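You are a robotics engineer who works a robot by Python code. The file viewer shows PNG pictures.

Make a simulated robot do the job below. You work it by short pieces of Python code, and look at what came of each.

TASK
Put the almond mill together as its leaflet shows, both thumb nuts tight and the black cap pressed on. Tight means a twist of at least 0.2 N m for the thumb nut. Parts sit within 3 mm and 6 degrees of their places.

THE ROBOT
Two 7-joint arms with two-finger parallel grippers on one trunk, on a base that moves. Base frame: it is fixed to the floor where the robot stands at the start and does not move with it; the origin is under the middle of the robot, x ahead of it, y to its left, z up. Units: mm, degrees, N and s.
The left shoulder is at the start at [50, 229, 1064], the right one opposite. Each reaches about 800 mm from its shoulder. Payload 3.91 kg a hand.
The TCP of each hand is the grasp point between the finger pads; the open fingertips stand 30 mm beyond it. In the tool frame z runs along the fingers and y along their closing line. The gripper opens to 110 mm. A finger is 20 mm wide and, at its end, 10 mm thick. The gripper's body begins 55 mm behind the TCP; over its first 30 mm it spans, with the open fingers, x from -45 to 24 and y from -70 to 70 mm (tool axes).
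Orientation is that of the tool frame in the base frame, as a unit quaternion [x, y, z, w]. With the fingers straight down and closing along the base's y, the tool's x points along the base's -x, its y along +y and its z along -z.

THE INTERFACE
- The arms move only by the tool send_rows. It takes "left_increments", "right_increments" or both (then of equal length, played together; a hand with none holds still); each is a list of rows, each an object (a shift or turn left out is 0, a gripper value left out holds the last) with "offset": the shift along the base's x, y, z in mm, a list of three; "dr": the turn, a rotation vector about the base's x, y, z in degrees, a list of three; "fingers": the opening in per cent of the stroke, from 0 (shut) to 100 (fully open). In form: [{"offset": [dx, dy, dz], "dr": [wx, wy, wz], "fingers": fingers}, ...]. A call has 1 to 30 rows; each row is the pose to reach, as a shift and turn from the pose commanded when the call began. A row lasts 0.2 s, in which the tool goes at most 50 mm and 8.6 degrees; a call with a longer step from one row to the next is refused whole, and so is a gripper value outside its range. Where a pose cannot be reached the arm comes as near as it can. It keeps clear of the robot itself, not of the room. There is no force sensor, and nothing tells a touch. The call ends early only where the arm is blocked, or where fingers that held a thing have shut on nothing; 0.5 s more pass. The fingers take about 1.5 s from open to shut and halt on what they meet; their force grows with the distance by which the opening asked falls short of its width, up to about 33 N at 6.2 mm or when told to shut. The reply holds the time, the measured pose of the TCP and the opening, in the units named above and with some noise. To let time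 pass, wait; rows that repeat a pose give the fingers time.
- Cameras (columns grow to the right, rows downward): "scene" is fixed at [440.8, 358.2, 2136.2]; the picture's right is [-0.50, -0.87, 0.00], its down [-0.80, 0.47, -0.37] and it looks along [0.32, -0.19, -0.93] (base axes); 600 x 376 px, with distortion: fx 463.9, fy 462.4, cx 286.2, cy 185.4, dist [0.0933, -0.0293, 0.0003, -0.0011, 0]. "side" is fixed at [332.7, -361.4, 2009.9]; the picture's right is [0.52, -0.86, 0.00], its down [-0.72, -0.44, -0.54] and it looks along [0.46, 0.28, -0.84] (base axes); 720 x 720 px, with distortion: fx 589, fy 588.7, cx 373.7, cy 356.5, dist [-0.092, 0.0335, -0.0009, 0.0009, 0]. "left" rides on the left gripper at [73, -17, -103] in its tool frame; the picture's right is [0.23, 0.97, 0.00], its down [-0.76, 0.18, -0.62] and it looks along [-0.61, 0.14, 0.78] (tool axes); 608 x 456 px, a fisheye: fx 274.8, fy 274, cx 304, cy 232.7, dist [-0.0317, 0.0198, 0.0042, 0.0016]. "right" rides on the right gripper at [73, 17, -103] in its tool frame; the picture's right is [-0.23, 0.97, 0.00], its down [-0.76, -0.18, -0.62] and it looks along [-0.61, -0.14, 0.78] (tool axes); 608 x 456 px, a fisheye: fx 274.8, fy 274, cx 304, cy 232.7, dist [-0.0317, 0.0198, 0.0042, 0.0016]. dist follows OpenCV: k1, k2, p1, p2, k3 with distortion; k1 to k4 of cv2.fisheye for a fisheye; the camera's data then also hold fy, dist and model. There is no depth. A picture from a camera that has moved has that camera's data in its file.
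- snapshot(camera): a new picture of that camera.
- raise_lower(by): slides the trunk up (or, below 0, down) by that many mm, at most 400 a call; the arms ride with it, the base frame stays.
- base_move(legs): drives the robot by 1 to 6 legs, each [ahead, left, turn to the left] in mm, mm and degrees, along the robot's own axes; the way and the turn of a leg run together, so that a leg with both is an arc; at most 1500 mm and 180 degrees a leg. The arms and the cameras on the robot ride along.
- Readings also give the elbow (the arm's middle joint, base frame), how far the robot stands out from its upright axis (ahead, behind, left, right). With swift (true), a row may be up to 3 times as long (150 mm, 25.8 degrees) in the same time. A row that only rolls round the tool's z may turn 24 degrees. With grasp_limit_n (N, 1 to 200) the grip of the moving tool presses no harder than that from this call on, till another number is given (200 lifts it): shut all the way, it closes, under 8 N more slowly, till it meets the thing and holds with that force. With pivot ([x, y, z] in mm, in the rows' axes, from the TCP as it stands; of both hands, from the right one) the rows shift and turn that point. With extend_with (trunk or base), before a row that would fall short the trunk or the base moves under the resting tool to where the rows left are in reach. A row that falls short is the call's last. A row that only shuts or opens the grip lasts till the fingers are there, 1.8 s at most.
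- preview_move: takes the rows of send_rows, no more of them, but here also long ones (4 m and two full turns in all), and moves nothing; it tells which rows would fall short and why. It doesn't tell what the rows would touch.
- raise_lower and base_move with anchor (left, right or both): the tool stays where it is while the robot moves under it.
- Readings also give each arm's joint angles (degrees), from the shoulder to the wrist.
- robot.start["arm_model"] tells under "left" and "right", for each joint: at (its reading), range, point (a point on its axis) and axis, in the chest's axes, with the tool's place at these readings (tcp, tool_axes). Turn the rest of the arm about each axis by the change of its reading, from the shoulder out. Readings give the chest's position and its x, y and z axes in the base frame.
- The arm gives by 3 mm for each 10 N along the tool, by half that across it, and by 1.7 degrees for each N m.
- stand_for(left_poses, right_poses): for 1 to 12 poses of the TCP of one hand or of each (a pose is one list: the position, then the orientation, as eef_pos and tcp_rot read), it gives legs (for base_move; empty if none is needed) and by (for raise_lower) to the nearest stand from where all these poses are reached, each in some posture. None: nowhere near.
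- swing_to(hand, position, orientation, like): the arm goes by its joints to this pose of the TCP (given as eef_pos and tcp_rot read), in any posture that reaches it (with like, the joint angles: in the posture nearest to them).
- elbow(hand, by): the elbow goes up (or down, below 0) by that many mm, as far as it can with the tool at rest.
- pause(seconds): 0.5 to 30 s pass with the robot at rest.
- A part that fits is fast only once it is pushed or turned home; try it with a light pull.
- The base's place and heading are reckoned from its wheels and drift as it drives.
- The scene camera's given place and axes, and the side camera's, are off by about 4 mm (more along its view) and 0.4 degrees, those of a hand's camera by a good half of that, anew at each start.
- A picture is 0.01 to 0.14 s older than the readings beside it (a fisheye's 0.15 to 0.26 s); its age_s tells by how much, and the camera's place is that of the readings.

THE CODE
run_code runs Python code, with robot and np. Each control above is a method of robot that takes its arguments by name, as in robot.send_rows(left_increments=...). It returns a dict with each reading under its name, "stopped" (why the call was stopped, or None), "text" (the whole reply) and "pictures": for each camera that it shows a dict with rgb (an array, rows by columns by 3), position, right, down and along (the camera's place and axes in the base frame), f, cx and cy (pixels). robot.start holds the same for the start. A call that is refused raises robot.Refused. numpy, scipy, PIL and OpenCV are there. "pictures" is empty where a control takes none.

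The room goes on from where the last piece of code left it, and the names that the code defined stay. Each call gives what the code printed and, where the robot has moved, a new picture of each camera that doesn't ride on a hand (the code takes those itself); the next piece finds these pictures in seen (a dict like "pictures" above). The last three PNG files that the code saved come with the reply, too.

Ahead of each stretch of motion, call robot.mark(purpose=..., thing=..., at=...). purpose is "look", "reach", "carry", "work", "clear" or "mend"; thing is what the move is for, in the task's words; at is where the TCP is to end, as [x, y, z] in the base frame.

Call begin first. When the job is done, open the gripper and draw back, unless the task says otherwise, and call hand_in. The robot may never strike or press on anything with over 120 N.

Request:
begin()

```text
The code runs in /workdir/runs/start0.
clock: 0.0
left_eef_pos: [507.3, 154.8, 1238.8]
left_tcp_rot: [-0.001, 1.0, 0.0, 0.001]
left_gripper_width: 110.0
left_joint angles: [138.2, 9.0, -121.2, 38.3, -44.2, 115.2, -153.6]
left_elbow: [260.2, 256.6, 1285.6]
right_eef_pos: [382.4, -164.7, 1170.1]
right_tcp_rot: [0.001, 1.0, 0.0, 0.0]
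right_gripper_width: 110.2
right_joint angles: [126.9, 37.0, -83.5, 92.8, -56.4, 115.2, -114.7]
right_elbow: [256.8, -400.4, 1220.6]
trunk travel left (down, up): [-284.0, 219.0]
robot x, y, heading: [-1.3, -0.7, -0.2]
stands out: [553.0, 295.0, 333.0, 465.0]
chest position: [1.5, -1.2, 1063.9]
chest axes: [[1.0, 0.0, 0.0], [0.0, 1.0, 0.0], [0.0, 0.0, 1.0]]
at 0 s; pictures: scene, side
```

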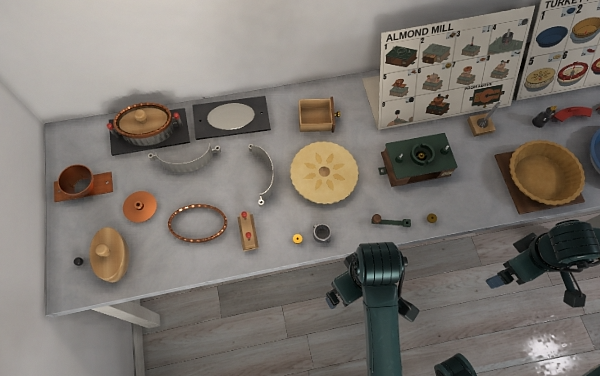

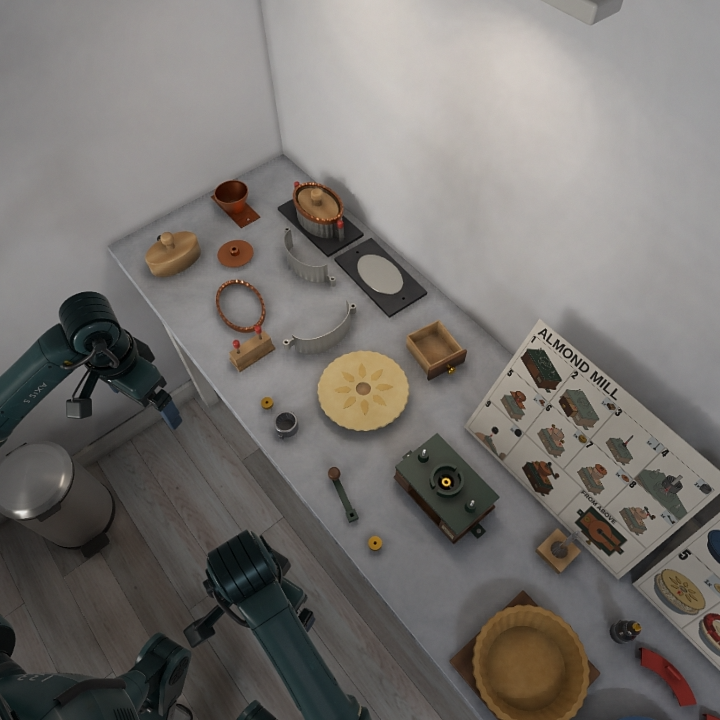

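```python
from PIL import Image
import cv2, os
print(robot.start.keys())
print(robot.start['arm_model'])
P={}
for c in ['scene','side','left','right']:
    r=robot.snapshot(camera=c)
    P[c]=r['pictures'][c]
    print(c,{k:v for k,v in P[c].items() if k!='rgb'})
print(r['text'])
def save(img,name,box=None,s=1):
    im=Image.fromarray(np.asarray(img).astype(np.uint8))
    if box: im=im.crop(box)
    if s!=1: im=im.resize((int(im.width*s),int(im.height*s)),Image.LANCZOS)
    im.save(name)
save(P['side']['rgb'],'a.png',(450,300,720,600),4)
save(P['left']['rgb'],'b.png',s=2)
save(P['right']['rgb'],'c.png',s=2)
```

```text
dict_keys(['stopped', 'text', 'clock', 'left_eef_pos', 'left_tcp_rot', 'left_gripper_width', 'left_joint angles', 'left_elbow', 'right_eef_pos', 'right_tcp_rot', 'right_gripper_width', 'right_joint angles', 'right_elbow', 'trunk travel left (down, up)', 'robot x, y, heading', 'stands out', 'chest position', 'chest axes', 'pictures', 'arm_model'])
{'left': {'at': [138.23, 8.96, -121.19, 38.26, -44.15, 115.16, -153.6], 'range': [[-66.0, 170.0], [-23.0, 147.0], [-147.0, 147.0], [2.0, 144.0], [-164.0, 164.0], [-115.0, 115.0], [-172.0, 172.0]], 'point': [[50.0, 164.6, 0.0], [50.0, 229.0, 0.0], [111.2, 243.5, 68.5], [263.5, 260.4, 223.5], [342.0, 237.1, 277.4], [507.4, 155.3, 364.4], [507.5, 155.3, 309.4]], 'axis': [[0.0, -1.0, 0.0], [-0.7459, 0.0, 0.6661], [-0.658, -0.1558, -0.7368], [0.5844, 0.5115, -0.63], [-0.8108, 0.4009, -0.4265], [0.4432, 0.8964, 0.0], [-0.0013, 0.0007, 1.0]], 'slides': [False, False, False, False, False, False, False], 'tcp': [507.6, 155.2, 174.4], 'tool_axes': [[-1.0, -0.0015, -0.0013], [-0.0015, 1.0, -0.0007], [0.0013, -0.0007, -1.0]]}, 'right': {'at': [126.93, 37.01, -83.52, 92.85, -56.35, 115.16, -114.69], 'range': [[-66.0, 170.0],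 [-23.0, 147.0], [-147.0, 147.0], [2.0, 144.0], [-164.0, 164.0], [-115.0, 115.0], [-172.0, 172.0]], 'point': [[50.0, -164.6, 0.0], [50.0, -229.0, 0.0], [109.4, -285.0, 44.6], [256.1, -399.8, 157.7], [305.5, -332.1, 208.6], [382.7, -164.3, 295.3], [382.7, -164.3, 240.3]], 'axis': [[0.0, -1.0, 0.0], [0.6008, 0.0, -0.7994], [0.6383, -0.602, 0.4798], [-0.6513, -0.0901, 0.7535], [0.3782, 0.8223, 0.4252], [-0.9085, 0.4178, 0.0001], [0.0, 0.0001, -1.0]], 'slides': [False, False, False, False, False, False, False], 'tcp': [382.7, -164.3, 105.3], 'tool_axes': [[-1.0, 0.0, 0.0], [0.0, 1.0, 0.0001], [0.0, 0.0001, -1.0]]}}
scene {'position': array([ 440.8,  358.2, 2136.2]), 'right': array([-0.5008, -0.8655,  0.    ]), 'down': array([-0.8042,  0.4654, -0.3696]), 'along': array([ 0.3199, -0.1851, -0.9292]), 'f': 463.9, 'cx': 286.2, 'cy': 185.4, 'fy': 462.4, 'dist': array([ 0.0933, -0.0293,  0.0003, -0.0011,  0.    ]), 'model': 'radial', 'age_s': 0.066}
side {'position': array([ 332.7, -361.4, 2009.9]), 'right': array([ 0.5183, -0.8552,  0.    ]), 'down': array([-0.7216, -0.4374, -0.5367]), 'along': array([ 0.4589,  0.2782, -0.8438]), 'f': 589.0, 'cx': 373.7, 'cy': 356.5, 'fy': 588.7, 'dist': array([-0.092 ,  0.0335, -0.0009,  0.0009,  0.    ]), 'model': 'radial', 'age_s': 0.089}
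left {'position': array([ 434.9,  139.5, 1343.5]), 'right': array([-2.279e-01,  9.737e-01, -9.000e-04]), 'down': array([0.7611, 0.1787, 0.6235]), 'along': array([ 0.6072,  0.1415, -0.7818]), 'f': 274.8, 'cx': 304.0, 'cy': 232.7, 'fy': 274.0, 'dist': array([-0.0317,  0.0198,  0.0042,  0.0016]), 'model': 'fisheye', 'age_s': 0.233}
right {'position': array([ 309.9, -146.6, 1273.4]), 'right': array([ 2.269e-01,  9.739e-01, -6.000e-04]), 'down': array([ 0.7612, -0.177 ,  0.6239]), 'along': array([ 0.6075, -0.1421, -0.7815]), 'f': 274.8, 'cx': 304.0, 'cy': 232.7, 'fy': 274.0, 'dist': array([-0.0317,  0.0198,  0.0042,  0.0016]), 'model': 'fisheye', 'age_s': 0.256}
taken
at 0 s; pictures: a.png, b.png, c.png
```

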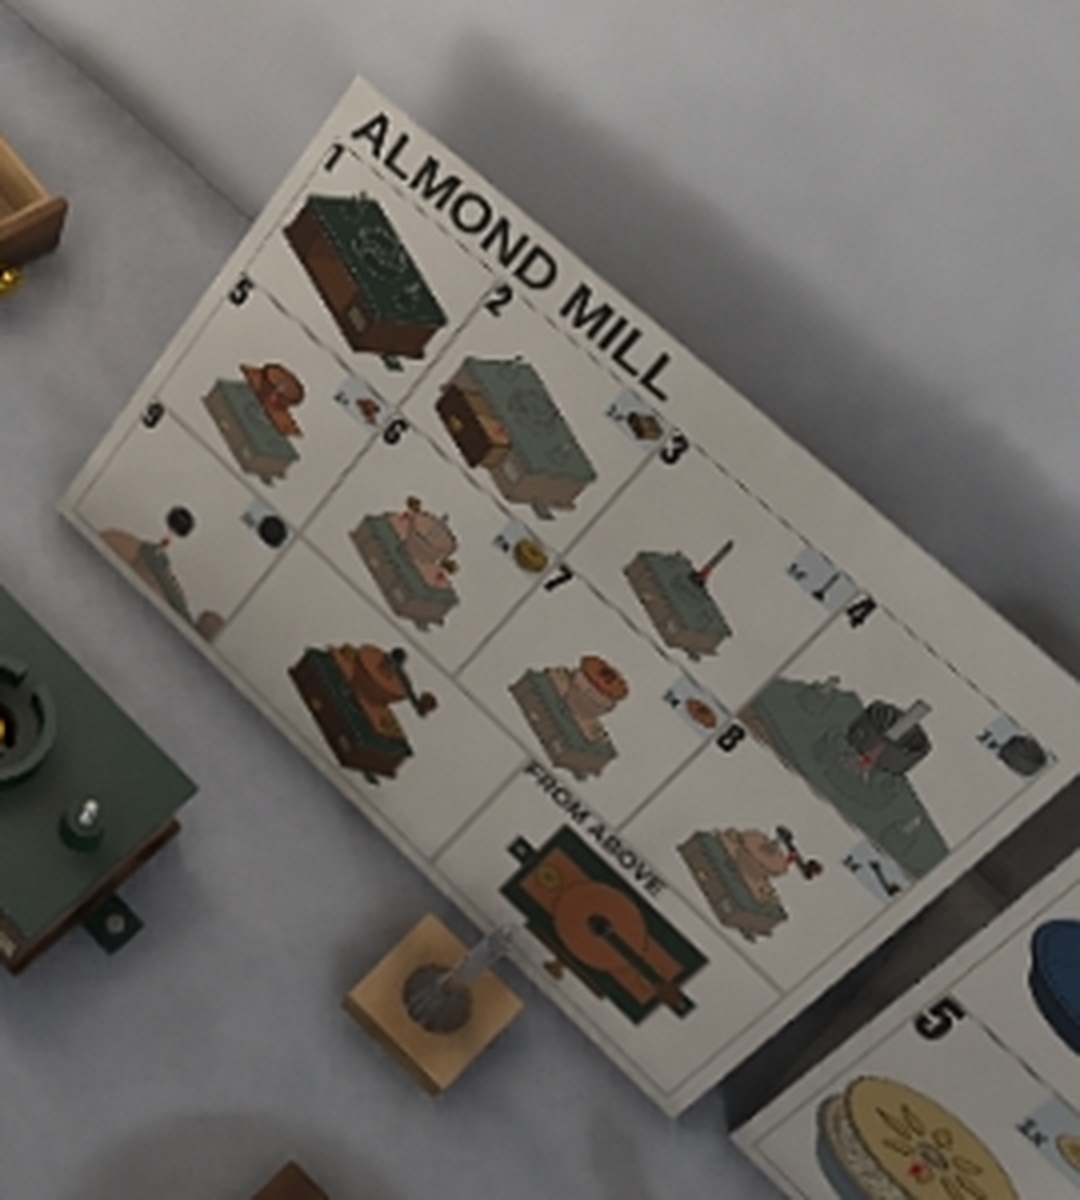

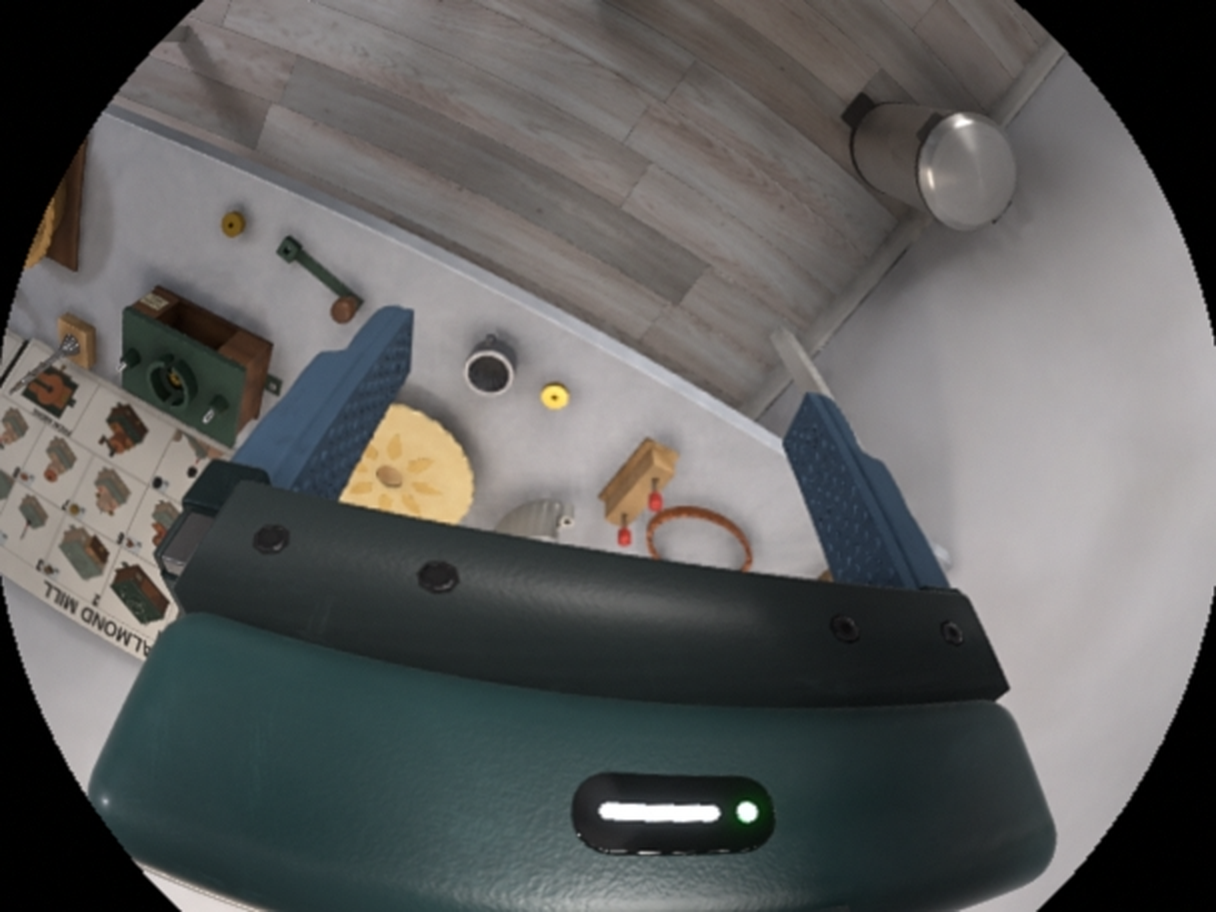

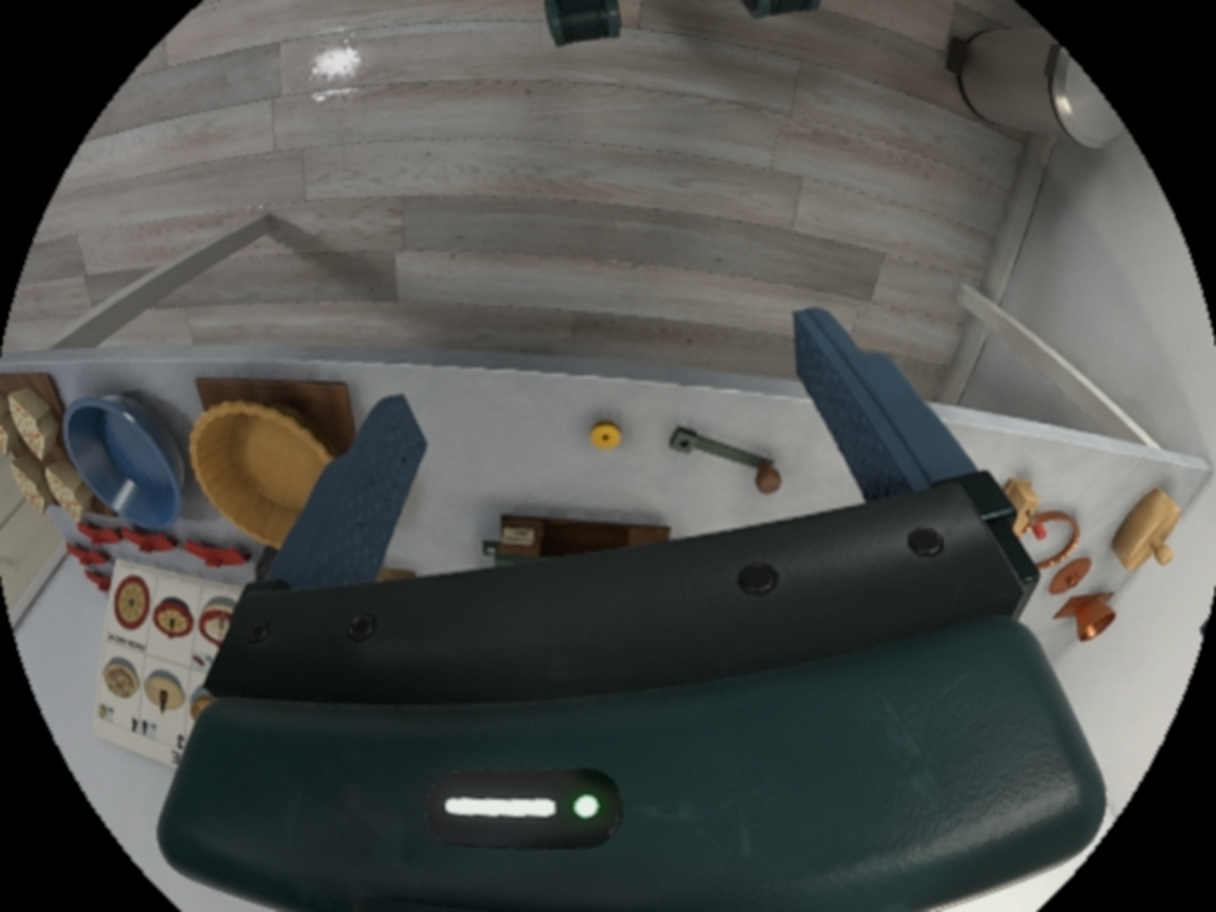

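```python
from scipy.spatial.transform import Rotation as Rot
from scipy.optimize import least_squares
np.set_printoptions(precision=2,suppress=True,linewidth=150)
def snap(c,n=1):
    acc=None; ps=[]
    for i in range(n):
        r=robot.snapshot(camera=c); p=r['pictures'][c]; ps.append(p)
        acc=p['rgb'].astype(float) if acc is None else acc+p['rgb']
    p=dict(p); p['rgb']=(acc/n).round().clip(0,255).astype(np.uint8); p['flt']=acc/n
    for k in ['position','right','down','along']:
        p[k]=np.mean([np.array(q[k],float) for q in ps],0)
    p['name']=c
    return p
def Kof(p): return np.array([[p['f'],0,p['cx']],[0,p['fy'],p['cy']],[0,0,1.]])
def Rof(p):
    M=np.array([p['right'],p['down'],p['along']],float)
    U,_,Vt=np.linalg.svd(M); return U@Vt
def proj(p,X):
    X=np.asarray(X,float); one=X.ndim==1; X=X.reshape(-1,3)
    Xc=(X-p['position'])@Rof(p).T
    if p['model']=='fisheye':
        r=np.hypot(Xc[:,0],Xc[:,1]); th=np.arctan2(r,Xc[:,2]); k=p['dist']
        td=th*(1+k[0]*th**2+k[1]*th**4+k[2]*th**6+k[3]*th**8); s=td/np.maximum(r,1e-9)
        uv=np.c_[p['f']*Xc[:,0]*s+p['cx'],p['fy']*Xc[:,1]*s+p['cy']]
    else:
        uv=cv2.projectPoints(Xc.reshape(-1,1,3),np.zeros(3),np.zeros(3),Kof(p),np.array(p['dist'],float))[0].reshape(-1,2)
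    return uv[0] if one else uv
def ray(p,uv):
    uv=np.asarray(uv,float)
    if p['model']=='fisheye':
        x=(uv[0]-p['cx'])/p['f']; y=(uv[1]-p['cy'])/p['fy']; td=np.hypot(x,y); th=td; k=p['dist']
        for i in range(30): th=td/(1+k[0]*th**2+k[1]*th**4+k[2]*th**6+k[3]*th**8)
        d=np.array([np.sin(th)*x/max(td,1e-9),np.sin(th)*y/max(td,1e-9),np.cos(th)])
    else:
        q=cv2.undistortPointsIter(uv.reshape(1,1,2),Kof(p),np.array(p['dist'],float),None,None,(3,100,1e-9)).ravel()
        d=np.array([q[0],q[1],1.]); d/=np.linalg.norm(d)
    return Rof(p).T@d
def onz(p,uv,z):
    d=ray(p,uv); o=p['position']; return o+d*(z-o[2])/d[2]
def tri(*obs):
    A=np.zeros((3,3)); b=np.zeros(3)
    for p,uv in obs:
        d=ray(p,uv); M=np.eye(3)-np.outer(d,d); A+=M; b+=M@p['position']
    X=np.linalg.solve(A,b)
    return X,[np.round(proj(p,X)-uv,1) for p,uv in obs]
from PIL import ImageDraw
def zoom(p,name,box,s,gain=1.0,gamma=1.0,pts=None,grid=None,lines=None):
    a=p['flt'] if 'flt' in p else p['rgb'].astype(float)
    a=(255*((a*gain/255).clip(0,1))**gamma).astype(np.uint8)
    im=Image.fromarray(a).crop(box); im=im.resize((int(im.width*s),int(im.height*s)),Image.BICUBIC)
    d=ImageDraw.Draw(im)
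    if grid is None: grid=10 if s>=5 else (20 if s>=3 else 50)
    if grid:
        for x in range((box[0]//grid+1)*grid,box[2],grid):
            X=(x-box[0]+.5)*s; d.line([X,0,X,6],fill=(255,255,0)); d.text((X-8,7),str(x),fill=(255,255,0)); d.line([X,im.height-6,X,im.height],fill=(255,255,0))
        for y in range((box[1]//grid+1)*grid,box[3],grid):
            Y=(y-box[1]+.5)*s; d.line([0,Y,6,Y],fill=(255,255,0)); d.text((8,Y-5),str(y),fill=(255,255,0)); d.line([im.width-6,Y,im.width,Y],fill=(255,255,0))
    if pts is not None:
        for u,v in pts:
            X=(u-box[0]+.5)*s;Y=(v-box[1]+.5)*s; d.ellipse([X-1.5,Y-1.5,X+1.5,Y+1.5],fill=(255,0,255))
    if lines is not None:
        for L in lines:
            d.line([((u-box[0]+.5)*s,(v-box[1]+.5)*s) for u,v in L],fill=(0,255,255))
    im.save(name); return im
S0={c:snap(c,8) for c in ['scene','side','left','right']}
zoom(S0['scene'],'a.png',(365,0,545,140),7,gamma=.8)
zoom(S0['side'],'b.png',(310,400,600,600),4.5,gamma=.7)
zoom(S0['scene'],'c.png',(280,85,510,255),5.5,gamma=.7)
```

```text
at 0 s; pictures: a.png, b.png, c.png
```

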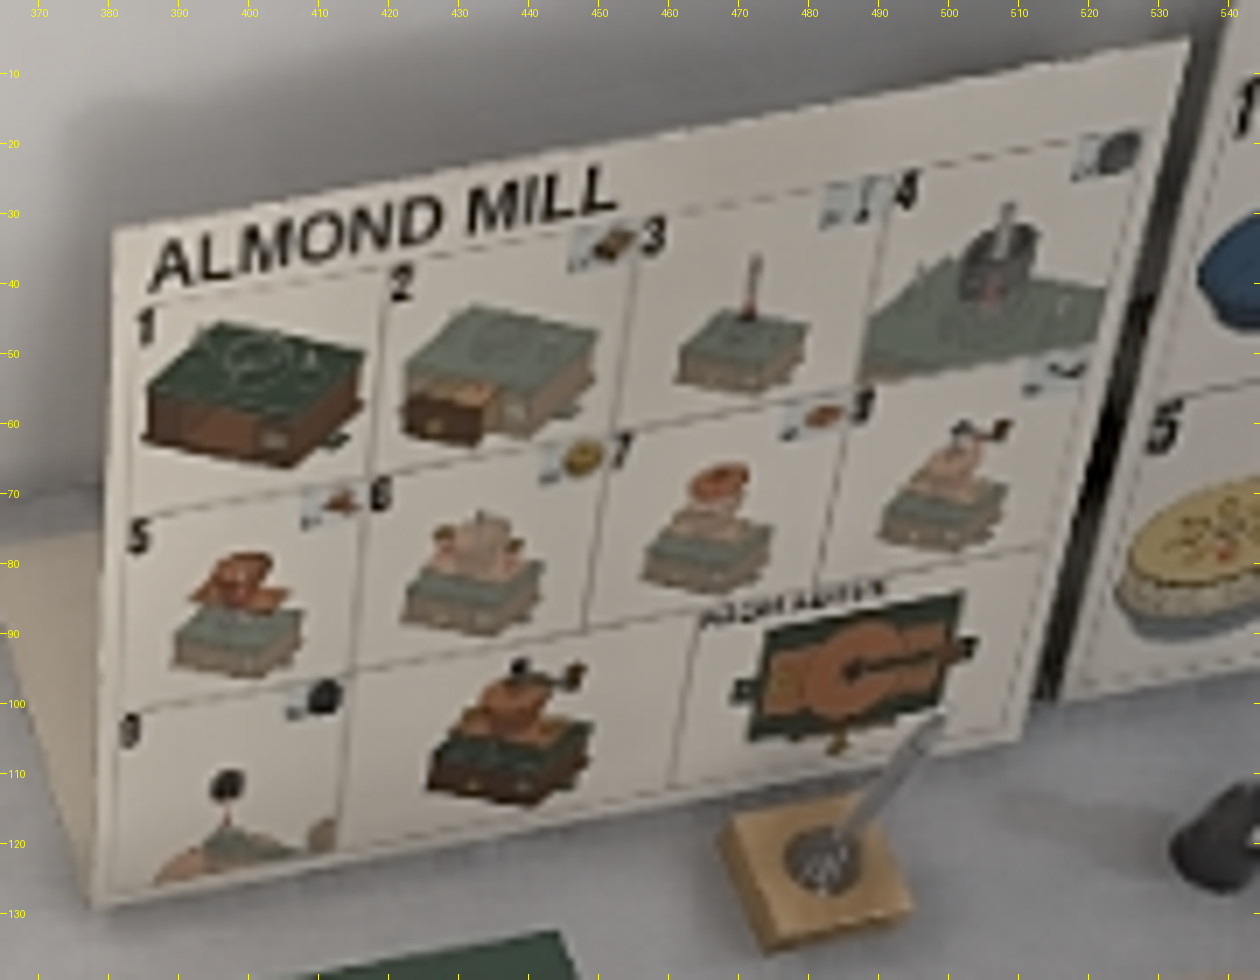

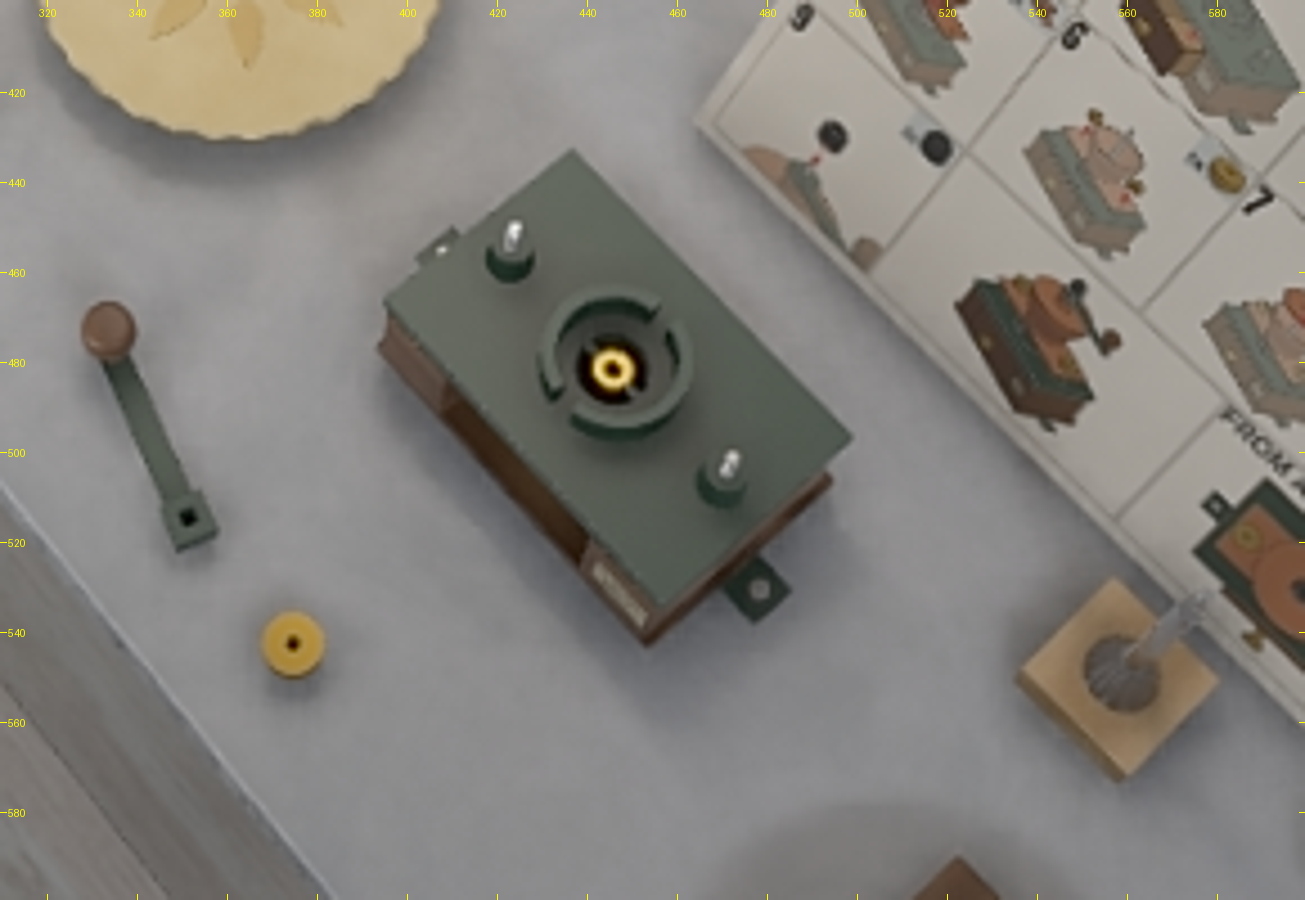

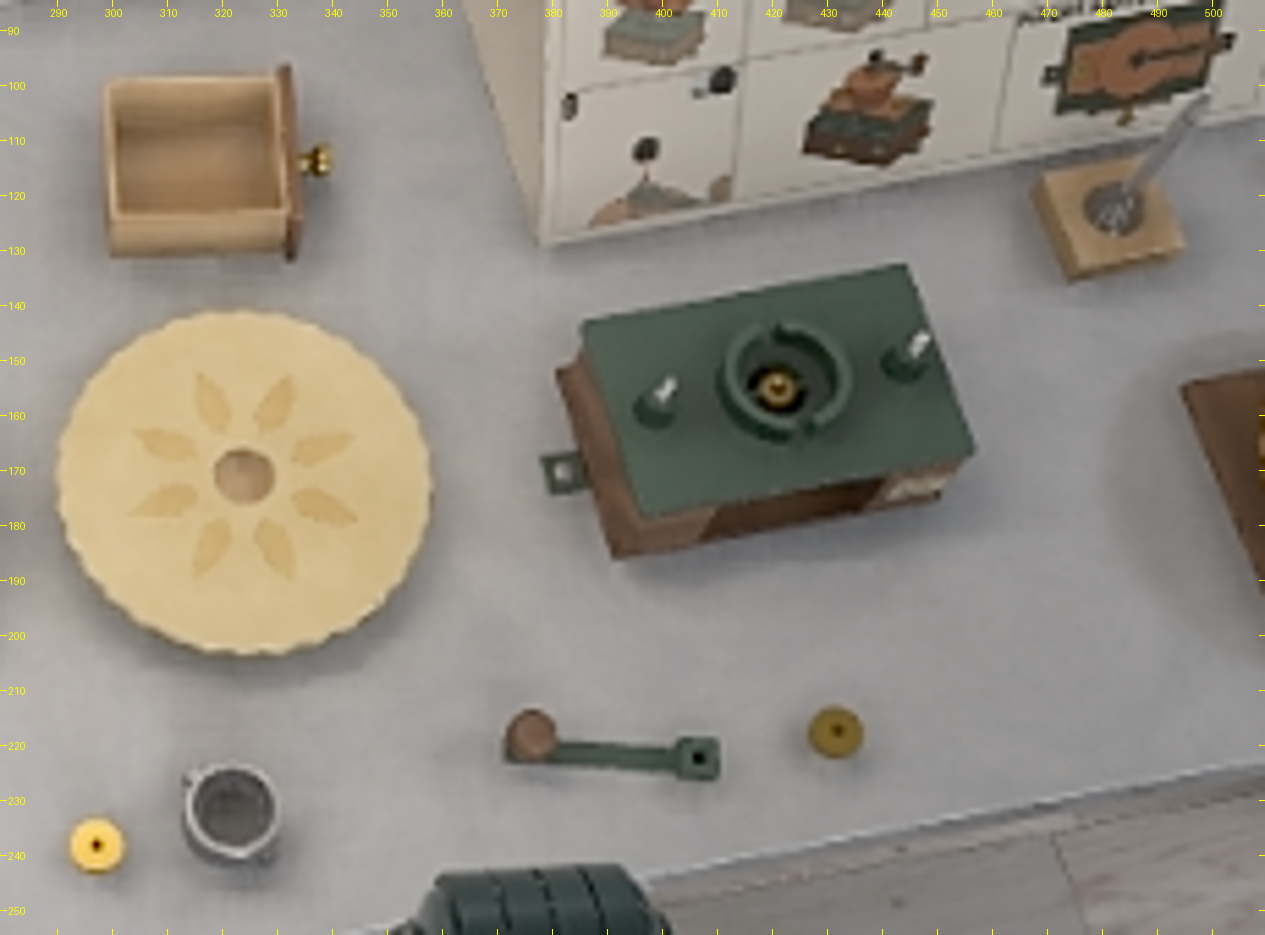

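```python
zoom(S0['scene'],'a.png',(40,140,190,300),7,gamma=.7)
zoom(S0['side'],'b.png',(120,165,300,300),7,gamma=.7)
zoom(S0['side'],'c.png',(245,305,485,455),5.5,gamma=.7)
```

```text
at 0 s; pictures: a.png, b.png, c.png
```

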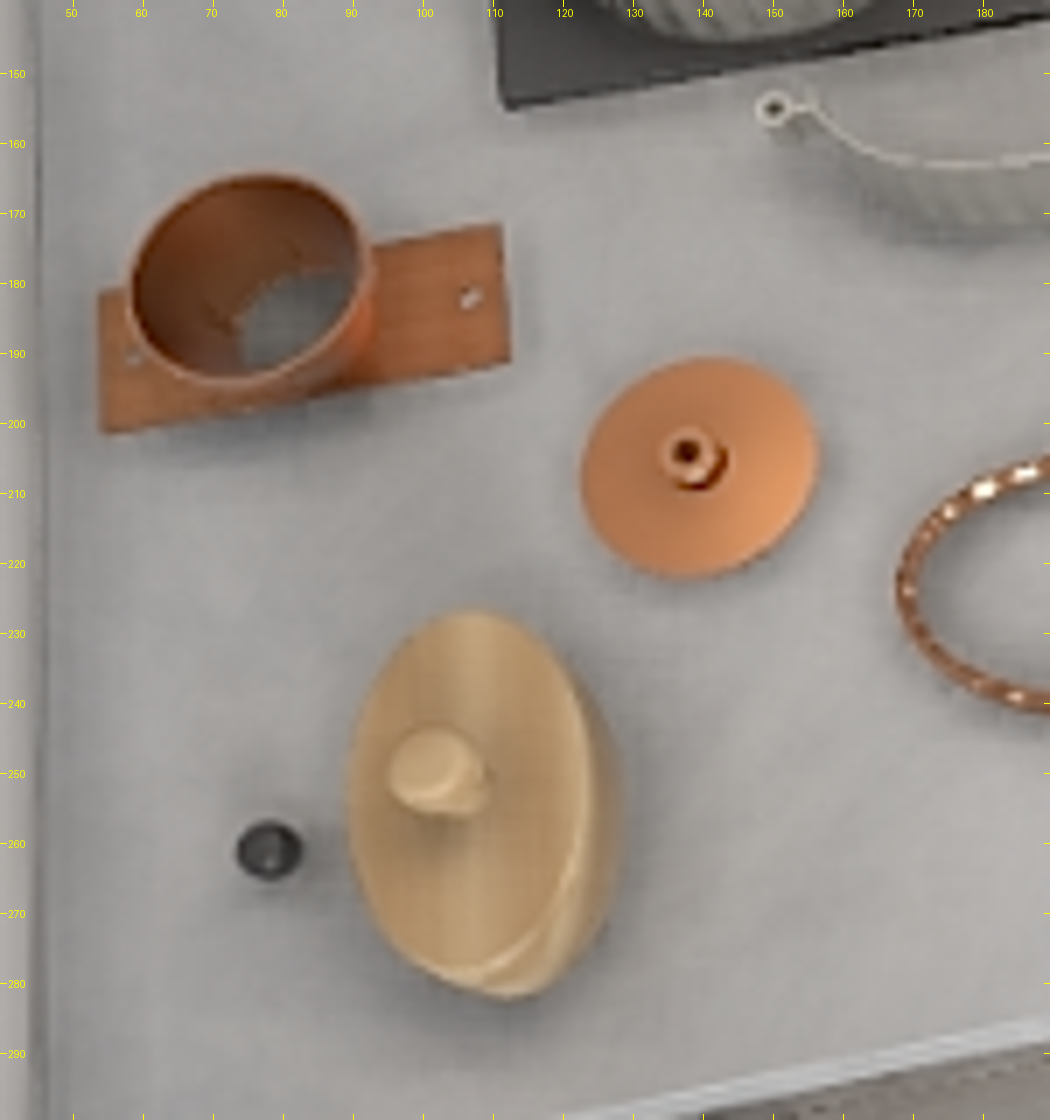

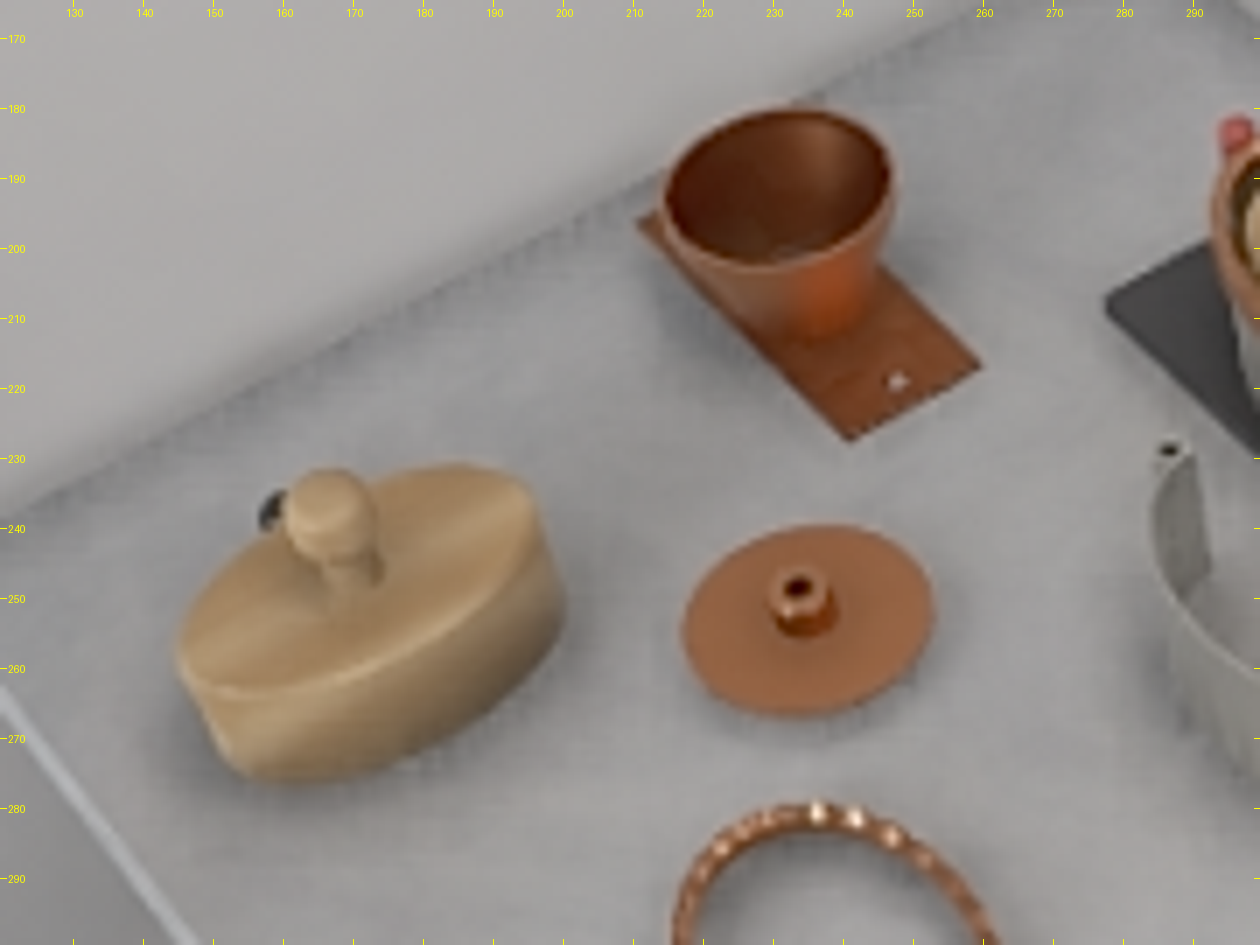

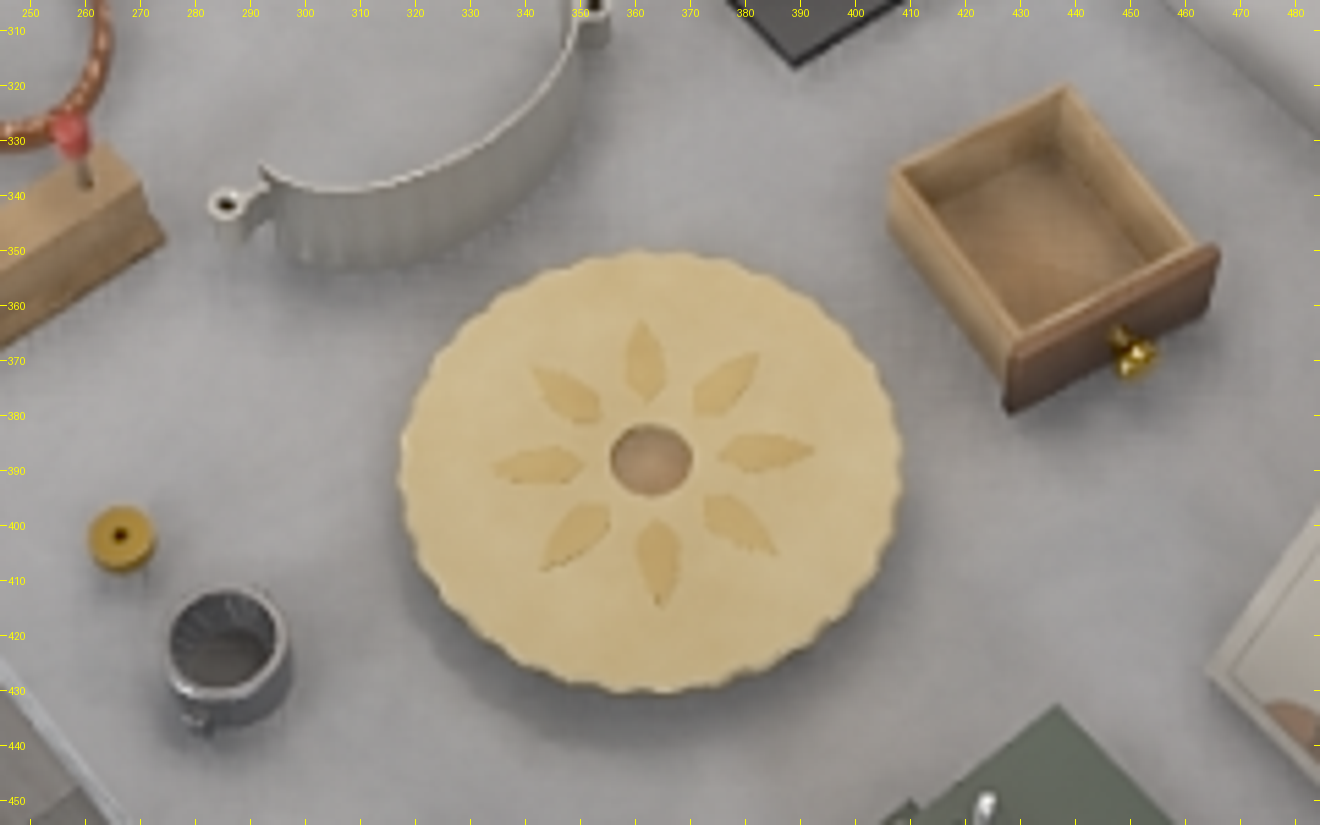

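```python
def zp(XY,box,s): return np.array([XY[0]/s+box[0]-.5,XY[1]/s+box[1]-.5])
sb=lambda *a: zp(a,(310,400),4.5); sc=lambda *a: zp(a,(245,305),5.5); sb2=lambda *a: zp(a,(120,165),7)
cc=lambda *a: zp(a,(280,85),5.5); ca=lambda *a: zp(a,(40,140),7)
pairs={'BL':(cc(582,324),sb(573,149)),'BR':(cc(905,264),sb(853,437)),'FL':(cc(645,516),sb(384,301)),'FR':(cc(975,452),sb(660,606)),
'bush':(cc(778,387),sb(612,369)),'studL':(cc(668,384),sb(515,230)),'studR':(cc(921,340),sb(731,459)),'nut1':(cc(838,730),sb(293,643)),
'crankhole':(cc(698,757),sb(188,517)),'crankknob':(cc(532,732),sb(108,330)),'shafttop':(cc(1203,97),sb(1198,600)),'burr':(cc(1114,208),sb(1122,673)),
'nut2':(cc(97,845),sc(120,535)),'ring':(cc(234,808),sc(224,641)),'dknob':(cc(318,160),sc(1134,356)),'dB1':(cc(105,78),sc(1068,86)),'dB2':(cc(108,215),sc(890,170)),
'dF1':(cc(285,66),sc(1218,248)),'dF2':(cc(291,222),sc(1010,350)),'hhole':(ca(470,298),sb2(898,381)),'hc1':(ca(501,224),sb2(983,366)),'hc2':(ca(511,362),sb2(850,442)),
'htop':(ca(250,276),sb2(778,186)),'lidhole':(ca(687,452),sb2(797,587)),'cap':(ca(269,850),sb2(280,512)),'leafL':(cc(541,247),sb(696,122)),
'woodknob':(ca(432,762),sb2(325,502)),'bodyFLbot':(cc(614,558),sb(378,347)),'bodyFRbot':(cc(938,500),sb(647,647)),
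'tabL':(cc(563,472),sb(441,250)),'leafTL':((380.6,32.2),(539.5,318.5)),'tblFL':((47,315),(108,246)),'tblBL':((44,122),(284,155))}
T={}
for k,(a,b) in pairs.items():
    X,e=tri((S0['scene'],np.array(a)),(S0['side'],np.array(b))); T[k]=X; print(k,X,e)
```

```text
BL [ 835.07 -205.14  912.33] [array([-0.3, -1.1]), array([-1.1,  1.3])]
BR [ 777.44 -372.74  912.89] [array([-0.2, -0.9]), array([-0.9,  1. ])]
FL [ 726.39 -168.94  914.38] [array([-0.4, -1.1]), array([-1.1,  1.3])]
FR [ 669.73 -335.06  915.2 ] [array([-0.2, -0.7]), array([-0.7,  0.8])]
bush [ 750.55 -269.77  916.55] [array([-0.2, -0.7]), array([-0.7,  0.9])]
studL [ 772.6  -206.9   947.59] [array([-0.3, -0.9]), array([-0.9,  1.1])]
studR [ 728.79 -332.78  946.88] [array([-0.3, -1. ]), array([-1. ,  1.2])]
nut1 [ 588.84 -205.9   864.95] [array([-0.4, -0.9]), array([-1. ,  1.1])]
crankhole [ 613.29 -136.83  860.72] [array([-0.4, -1. ]), array([-1. ,  1.2])]
crankknob [663.27 -63.81 879.91] [array([-0.3, -0.8]), array([-0.8,  0.9])]
shafttop [ 758.91 -517.88  983.08] [array([-0.1, -0.5]), array([-0.5,  0.6])]
burr [ 759.49 -518.49  868.39] [array([-0.2, -0.6]), array([-0.7,  0.8])]
nut2 [727.87 157.71 864.5 ] [array([-0.4, -1.2]), array([-1.1,  1.2])]
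ring [706.89  89.26 877.41] [array([-0.4, -1.3]), array([-1.2,  1.3])]
dknob [1007.6  -152.86  874.44] [array([-0.2, -1. ]), array([-0.9,  1.1])]
dB1 [1104.78  -70.15  890.46] [array([-0.1, -0.6]), array([-0.5,  0.7])]
dB2 [1027.87  -26.62  890.39] [array([-0.1, -0.6]), array([-0.5,  0.6])]
dF1 [1060.67 -162.03  892.81] [array([-0.2, -1.1]), array([-1. ,  1.2])]
dF2 [ 973.91 -111.85  891.89] [array([-0.2, -1. ]), array([-0.9,  1. ])]
hhole [1164.89  554.77  847.69] [array([-0.5, -1.6]), array([-1.1,  1.4])]
hc1 [1189.69  530.73  847.64] [array([-0.4, -1.3]), array([-0.9,  1.2])]
hc2 [1129.88  551.5   846.16] [array([-0.5, -1.5]), array([-1.1,  1.3])]
htop [1184.52  617.08  905.55] [array([-0.5, -1.6]), array([-1. ,  1.3])]
lidhole [1043.71  502.    871.22] [array([-0.4, -1.4]), array([-1. ,  1.2])]
cap [975.08 704.97 865.23] [array([-0.5, -1.7]), array([-1.2,  1.3])]
leafL [ 906.42 -240.75  851.65] [array([-0.3, -1. ]), array([-1. ,  1.2])]
woodknob [943.8  621.93 942.65] [array([-0.5, -1.6]), array([-1.2,  1.3])]
bodyFLbot [ 728.46 -167.07  852.07] [array([-0.3, -0.9]), array([-0.9,  1.1])]
bodyFRbot [ 669.5  -336.8   851.82] [array([-0.3, -0.9]), array([-1. ,  1.2])]
tabL [ 782.36 -169.32  859.21] [array([-0.3, -1. ]), array([-0.9,  1.1])]
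leafTL [1053.07 -289.91 1114.  ] [array([-0.1, -0.8]), array([-0.7,  0.8])]
tblFL [889.04 828.32 844.02] [array([-0.6, -2.5]), array([-1.8,  1.7])]
tblBL [1457.13  644.98  830.28] [array([-0.3, -0.8]), array([-0.5,  0.6])]
at 0 s; pictures: none, as the robot has not moved
```

```python
r=robot.snapshot(camera='left'); print(r.keys())
for c in ['left','right']:
    A=np.array([np.r_[q['position'],q['along']*1000] for q in [robot.snapshot(camera=c)['pictures'][c] for i in range(6)]]); print(A)
r=robot.preview_move(left_increments=[{'offset':[10,0,-10]}]); print(r)
# leaflet
src=np.float32([[539.5,318.5],[790,515],[618.5,578.5],[464.2,426.6]])
p=snap('side',24)
TLc=T['leafTL'];BLc=T['leafL']
BRc,_=tri((S0['scene'],np.array([510.3,105.3])),(S0['side'],np.array([618.5,578.5])));print(BRc,_)
W,H=1600,1230
gx,gy=np.meshgrid(np.linspace(0,1,W),np.linspace(0,1,H))
X=TLc+gx[...,None]*(BRc-BLc)+gy[...,None]*(BLc-TLc)
uv=proj(p,X.reshape(-1,3)).reshape(H,W,2).astype(np.float32)
im=cv2.remap(p['flt'].astype(np.float32),uv[...,0],uv[...,1],cv2.INTER_LANCZOS4)
Image.fromarray((im*1.6).clip(0,255).astype(np.uint8)).save('a.png')
th=np.radians(-19); eu=np.array([np.cos(th),np.sin(th),0]); ev=np.array([-np.sin(th),np.cos(th),0]); ez=np.array([0,0,1.])
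def uvz(X): return np.array([X@eu,X@ev,X[2]])
def W_(u,v,z): return u*eu+v*ev+z*ez
for k in T: print(k,uvz(T[k]))
print('bin',uvz(tri((S0['side'],np.array([34,480.])),(S0['left'],np.array([483,85.])))[0]), tri((S0['side'],np.array([34,480.])),(S0['left'],np.array([483,85.]))))
print('leg',uvz(onz(S0['scene'],(153,322),0)),'wall',uvz(onz(S0['scene'],(143,370),0)))
print('edge',[uvz(onz(S0['side'],q,848)) for q in [(310,507),(384,599),(245,423)]])
```

```text
dict_keys(['stopped', 'text', 'taken', 'pictures'])
[[ 434.9  139.5 1343.5  607.2  141.5 -781.8]
 [ 434.9  139.5 1343.5  607.2  141.5 -781.8]
 [ 434.9  139.5 1343.5  607.2  141.5 -781.8]
 [ 434.9  139.5 1343.5  607.2  141.5 -781.8]
 [ 434.9  139.5 1343.5  607.2  141.5 -781.8]
 [ 434.9  139.5 1343.5  607.2  141.5 -781.8]]
[[ 309.9 -146.6 1273.4  607.5 -142.1 -781.5]
 [ 309.9 -146.6 1273.4  607.5 -142.1 -781.5]
 [ 309.9 -146.6 1273.4  607.5 -142.1 -781.5]
 [ 309.9 -146.6 1273.4  607.5 -142.1 -781.5]
 [ 309.9 -146.6 1273.4  607.5 -142.1 -781.5]
 [ 309.9 -146.6 1273.4  607.5 -142.1 -781.5]]
{'stopped': None, 'text': 'every row is in reach', 'every row is in reach': '', 'pictures': {}}
[ 769.31 -642.36  852.51] [array([-0.3, -1.1]), array([-1.2,  1.5])]
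BL [856.36  77.9  912.33]
BR [856.44 -99.32 912.89]
FL [741.81  76.75 914.38]
FR [742.33 -98.76 915.2 ]
bush [797.49 -10.72 916.55]
studL [797.86  55.9  947.59]
studR [797.43 -77.38 946.88]
nut1 [623.79  -2.97 864.95]
crankhole [624.42  70.29 860.72]
crankknob [647.91 155.6  879.91]
shafttop [ 886.17 -242.59  983.08]
burr [ 886.91 -242.97  868.39]
nut2 [636.87 386.09 864.5 ]
ring [639.31 314.54 877.41]
dknob [1002.48  183.51  874.44]
dB1 [1067.43  293.35  890.46]
dB2 [980.53 309.47 890.39]
dF1 [1055.63  192.11  892.81]
dF2 [957.26 211.31 891.89]
hhole [920.81 903.79 847.69]
hc1 [952.09 889.14 847.64]
hc2 [888.77 889.31 846.16]
htop [919.09 969.11 905.55]
lidhole [823.41 814.45 871.22]
cap [692.44 984.02 865.23]
leafL [935.42  67.47 851.65]
woodknob [689.9  895.32 942.65]
bodyFLbot [743.16  79.2  852.07]
bodyFRbot [ 742.68 -100.48  851.82]
tabL [794.87  94.61 859.21]
leafTL [1090.08   68.73 1114.  ]
tblFL [ 570.93 1072.64  844.02]
tblBL [1167.76 1084.23  830.28]
bin [ 43.42 858.02 407.37] (array([320.4 , 797.14, 407.37]), [array([-0.3, -0.2]), array([-0.3, -0.1])])
leg [ 612.66 1014.51    0.  ] wall [ 428.35 1069.09    0.  ]
edge [array([574.71, 139.41, 848.  ]), array([574.5 , -92.41, 848.  ]), array([577.31, 382.22, 848.  ])]
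at 0 s; pictures: scene, side, a.png
```

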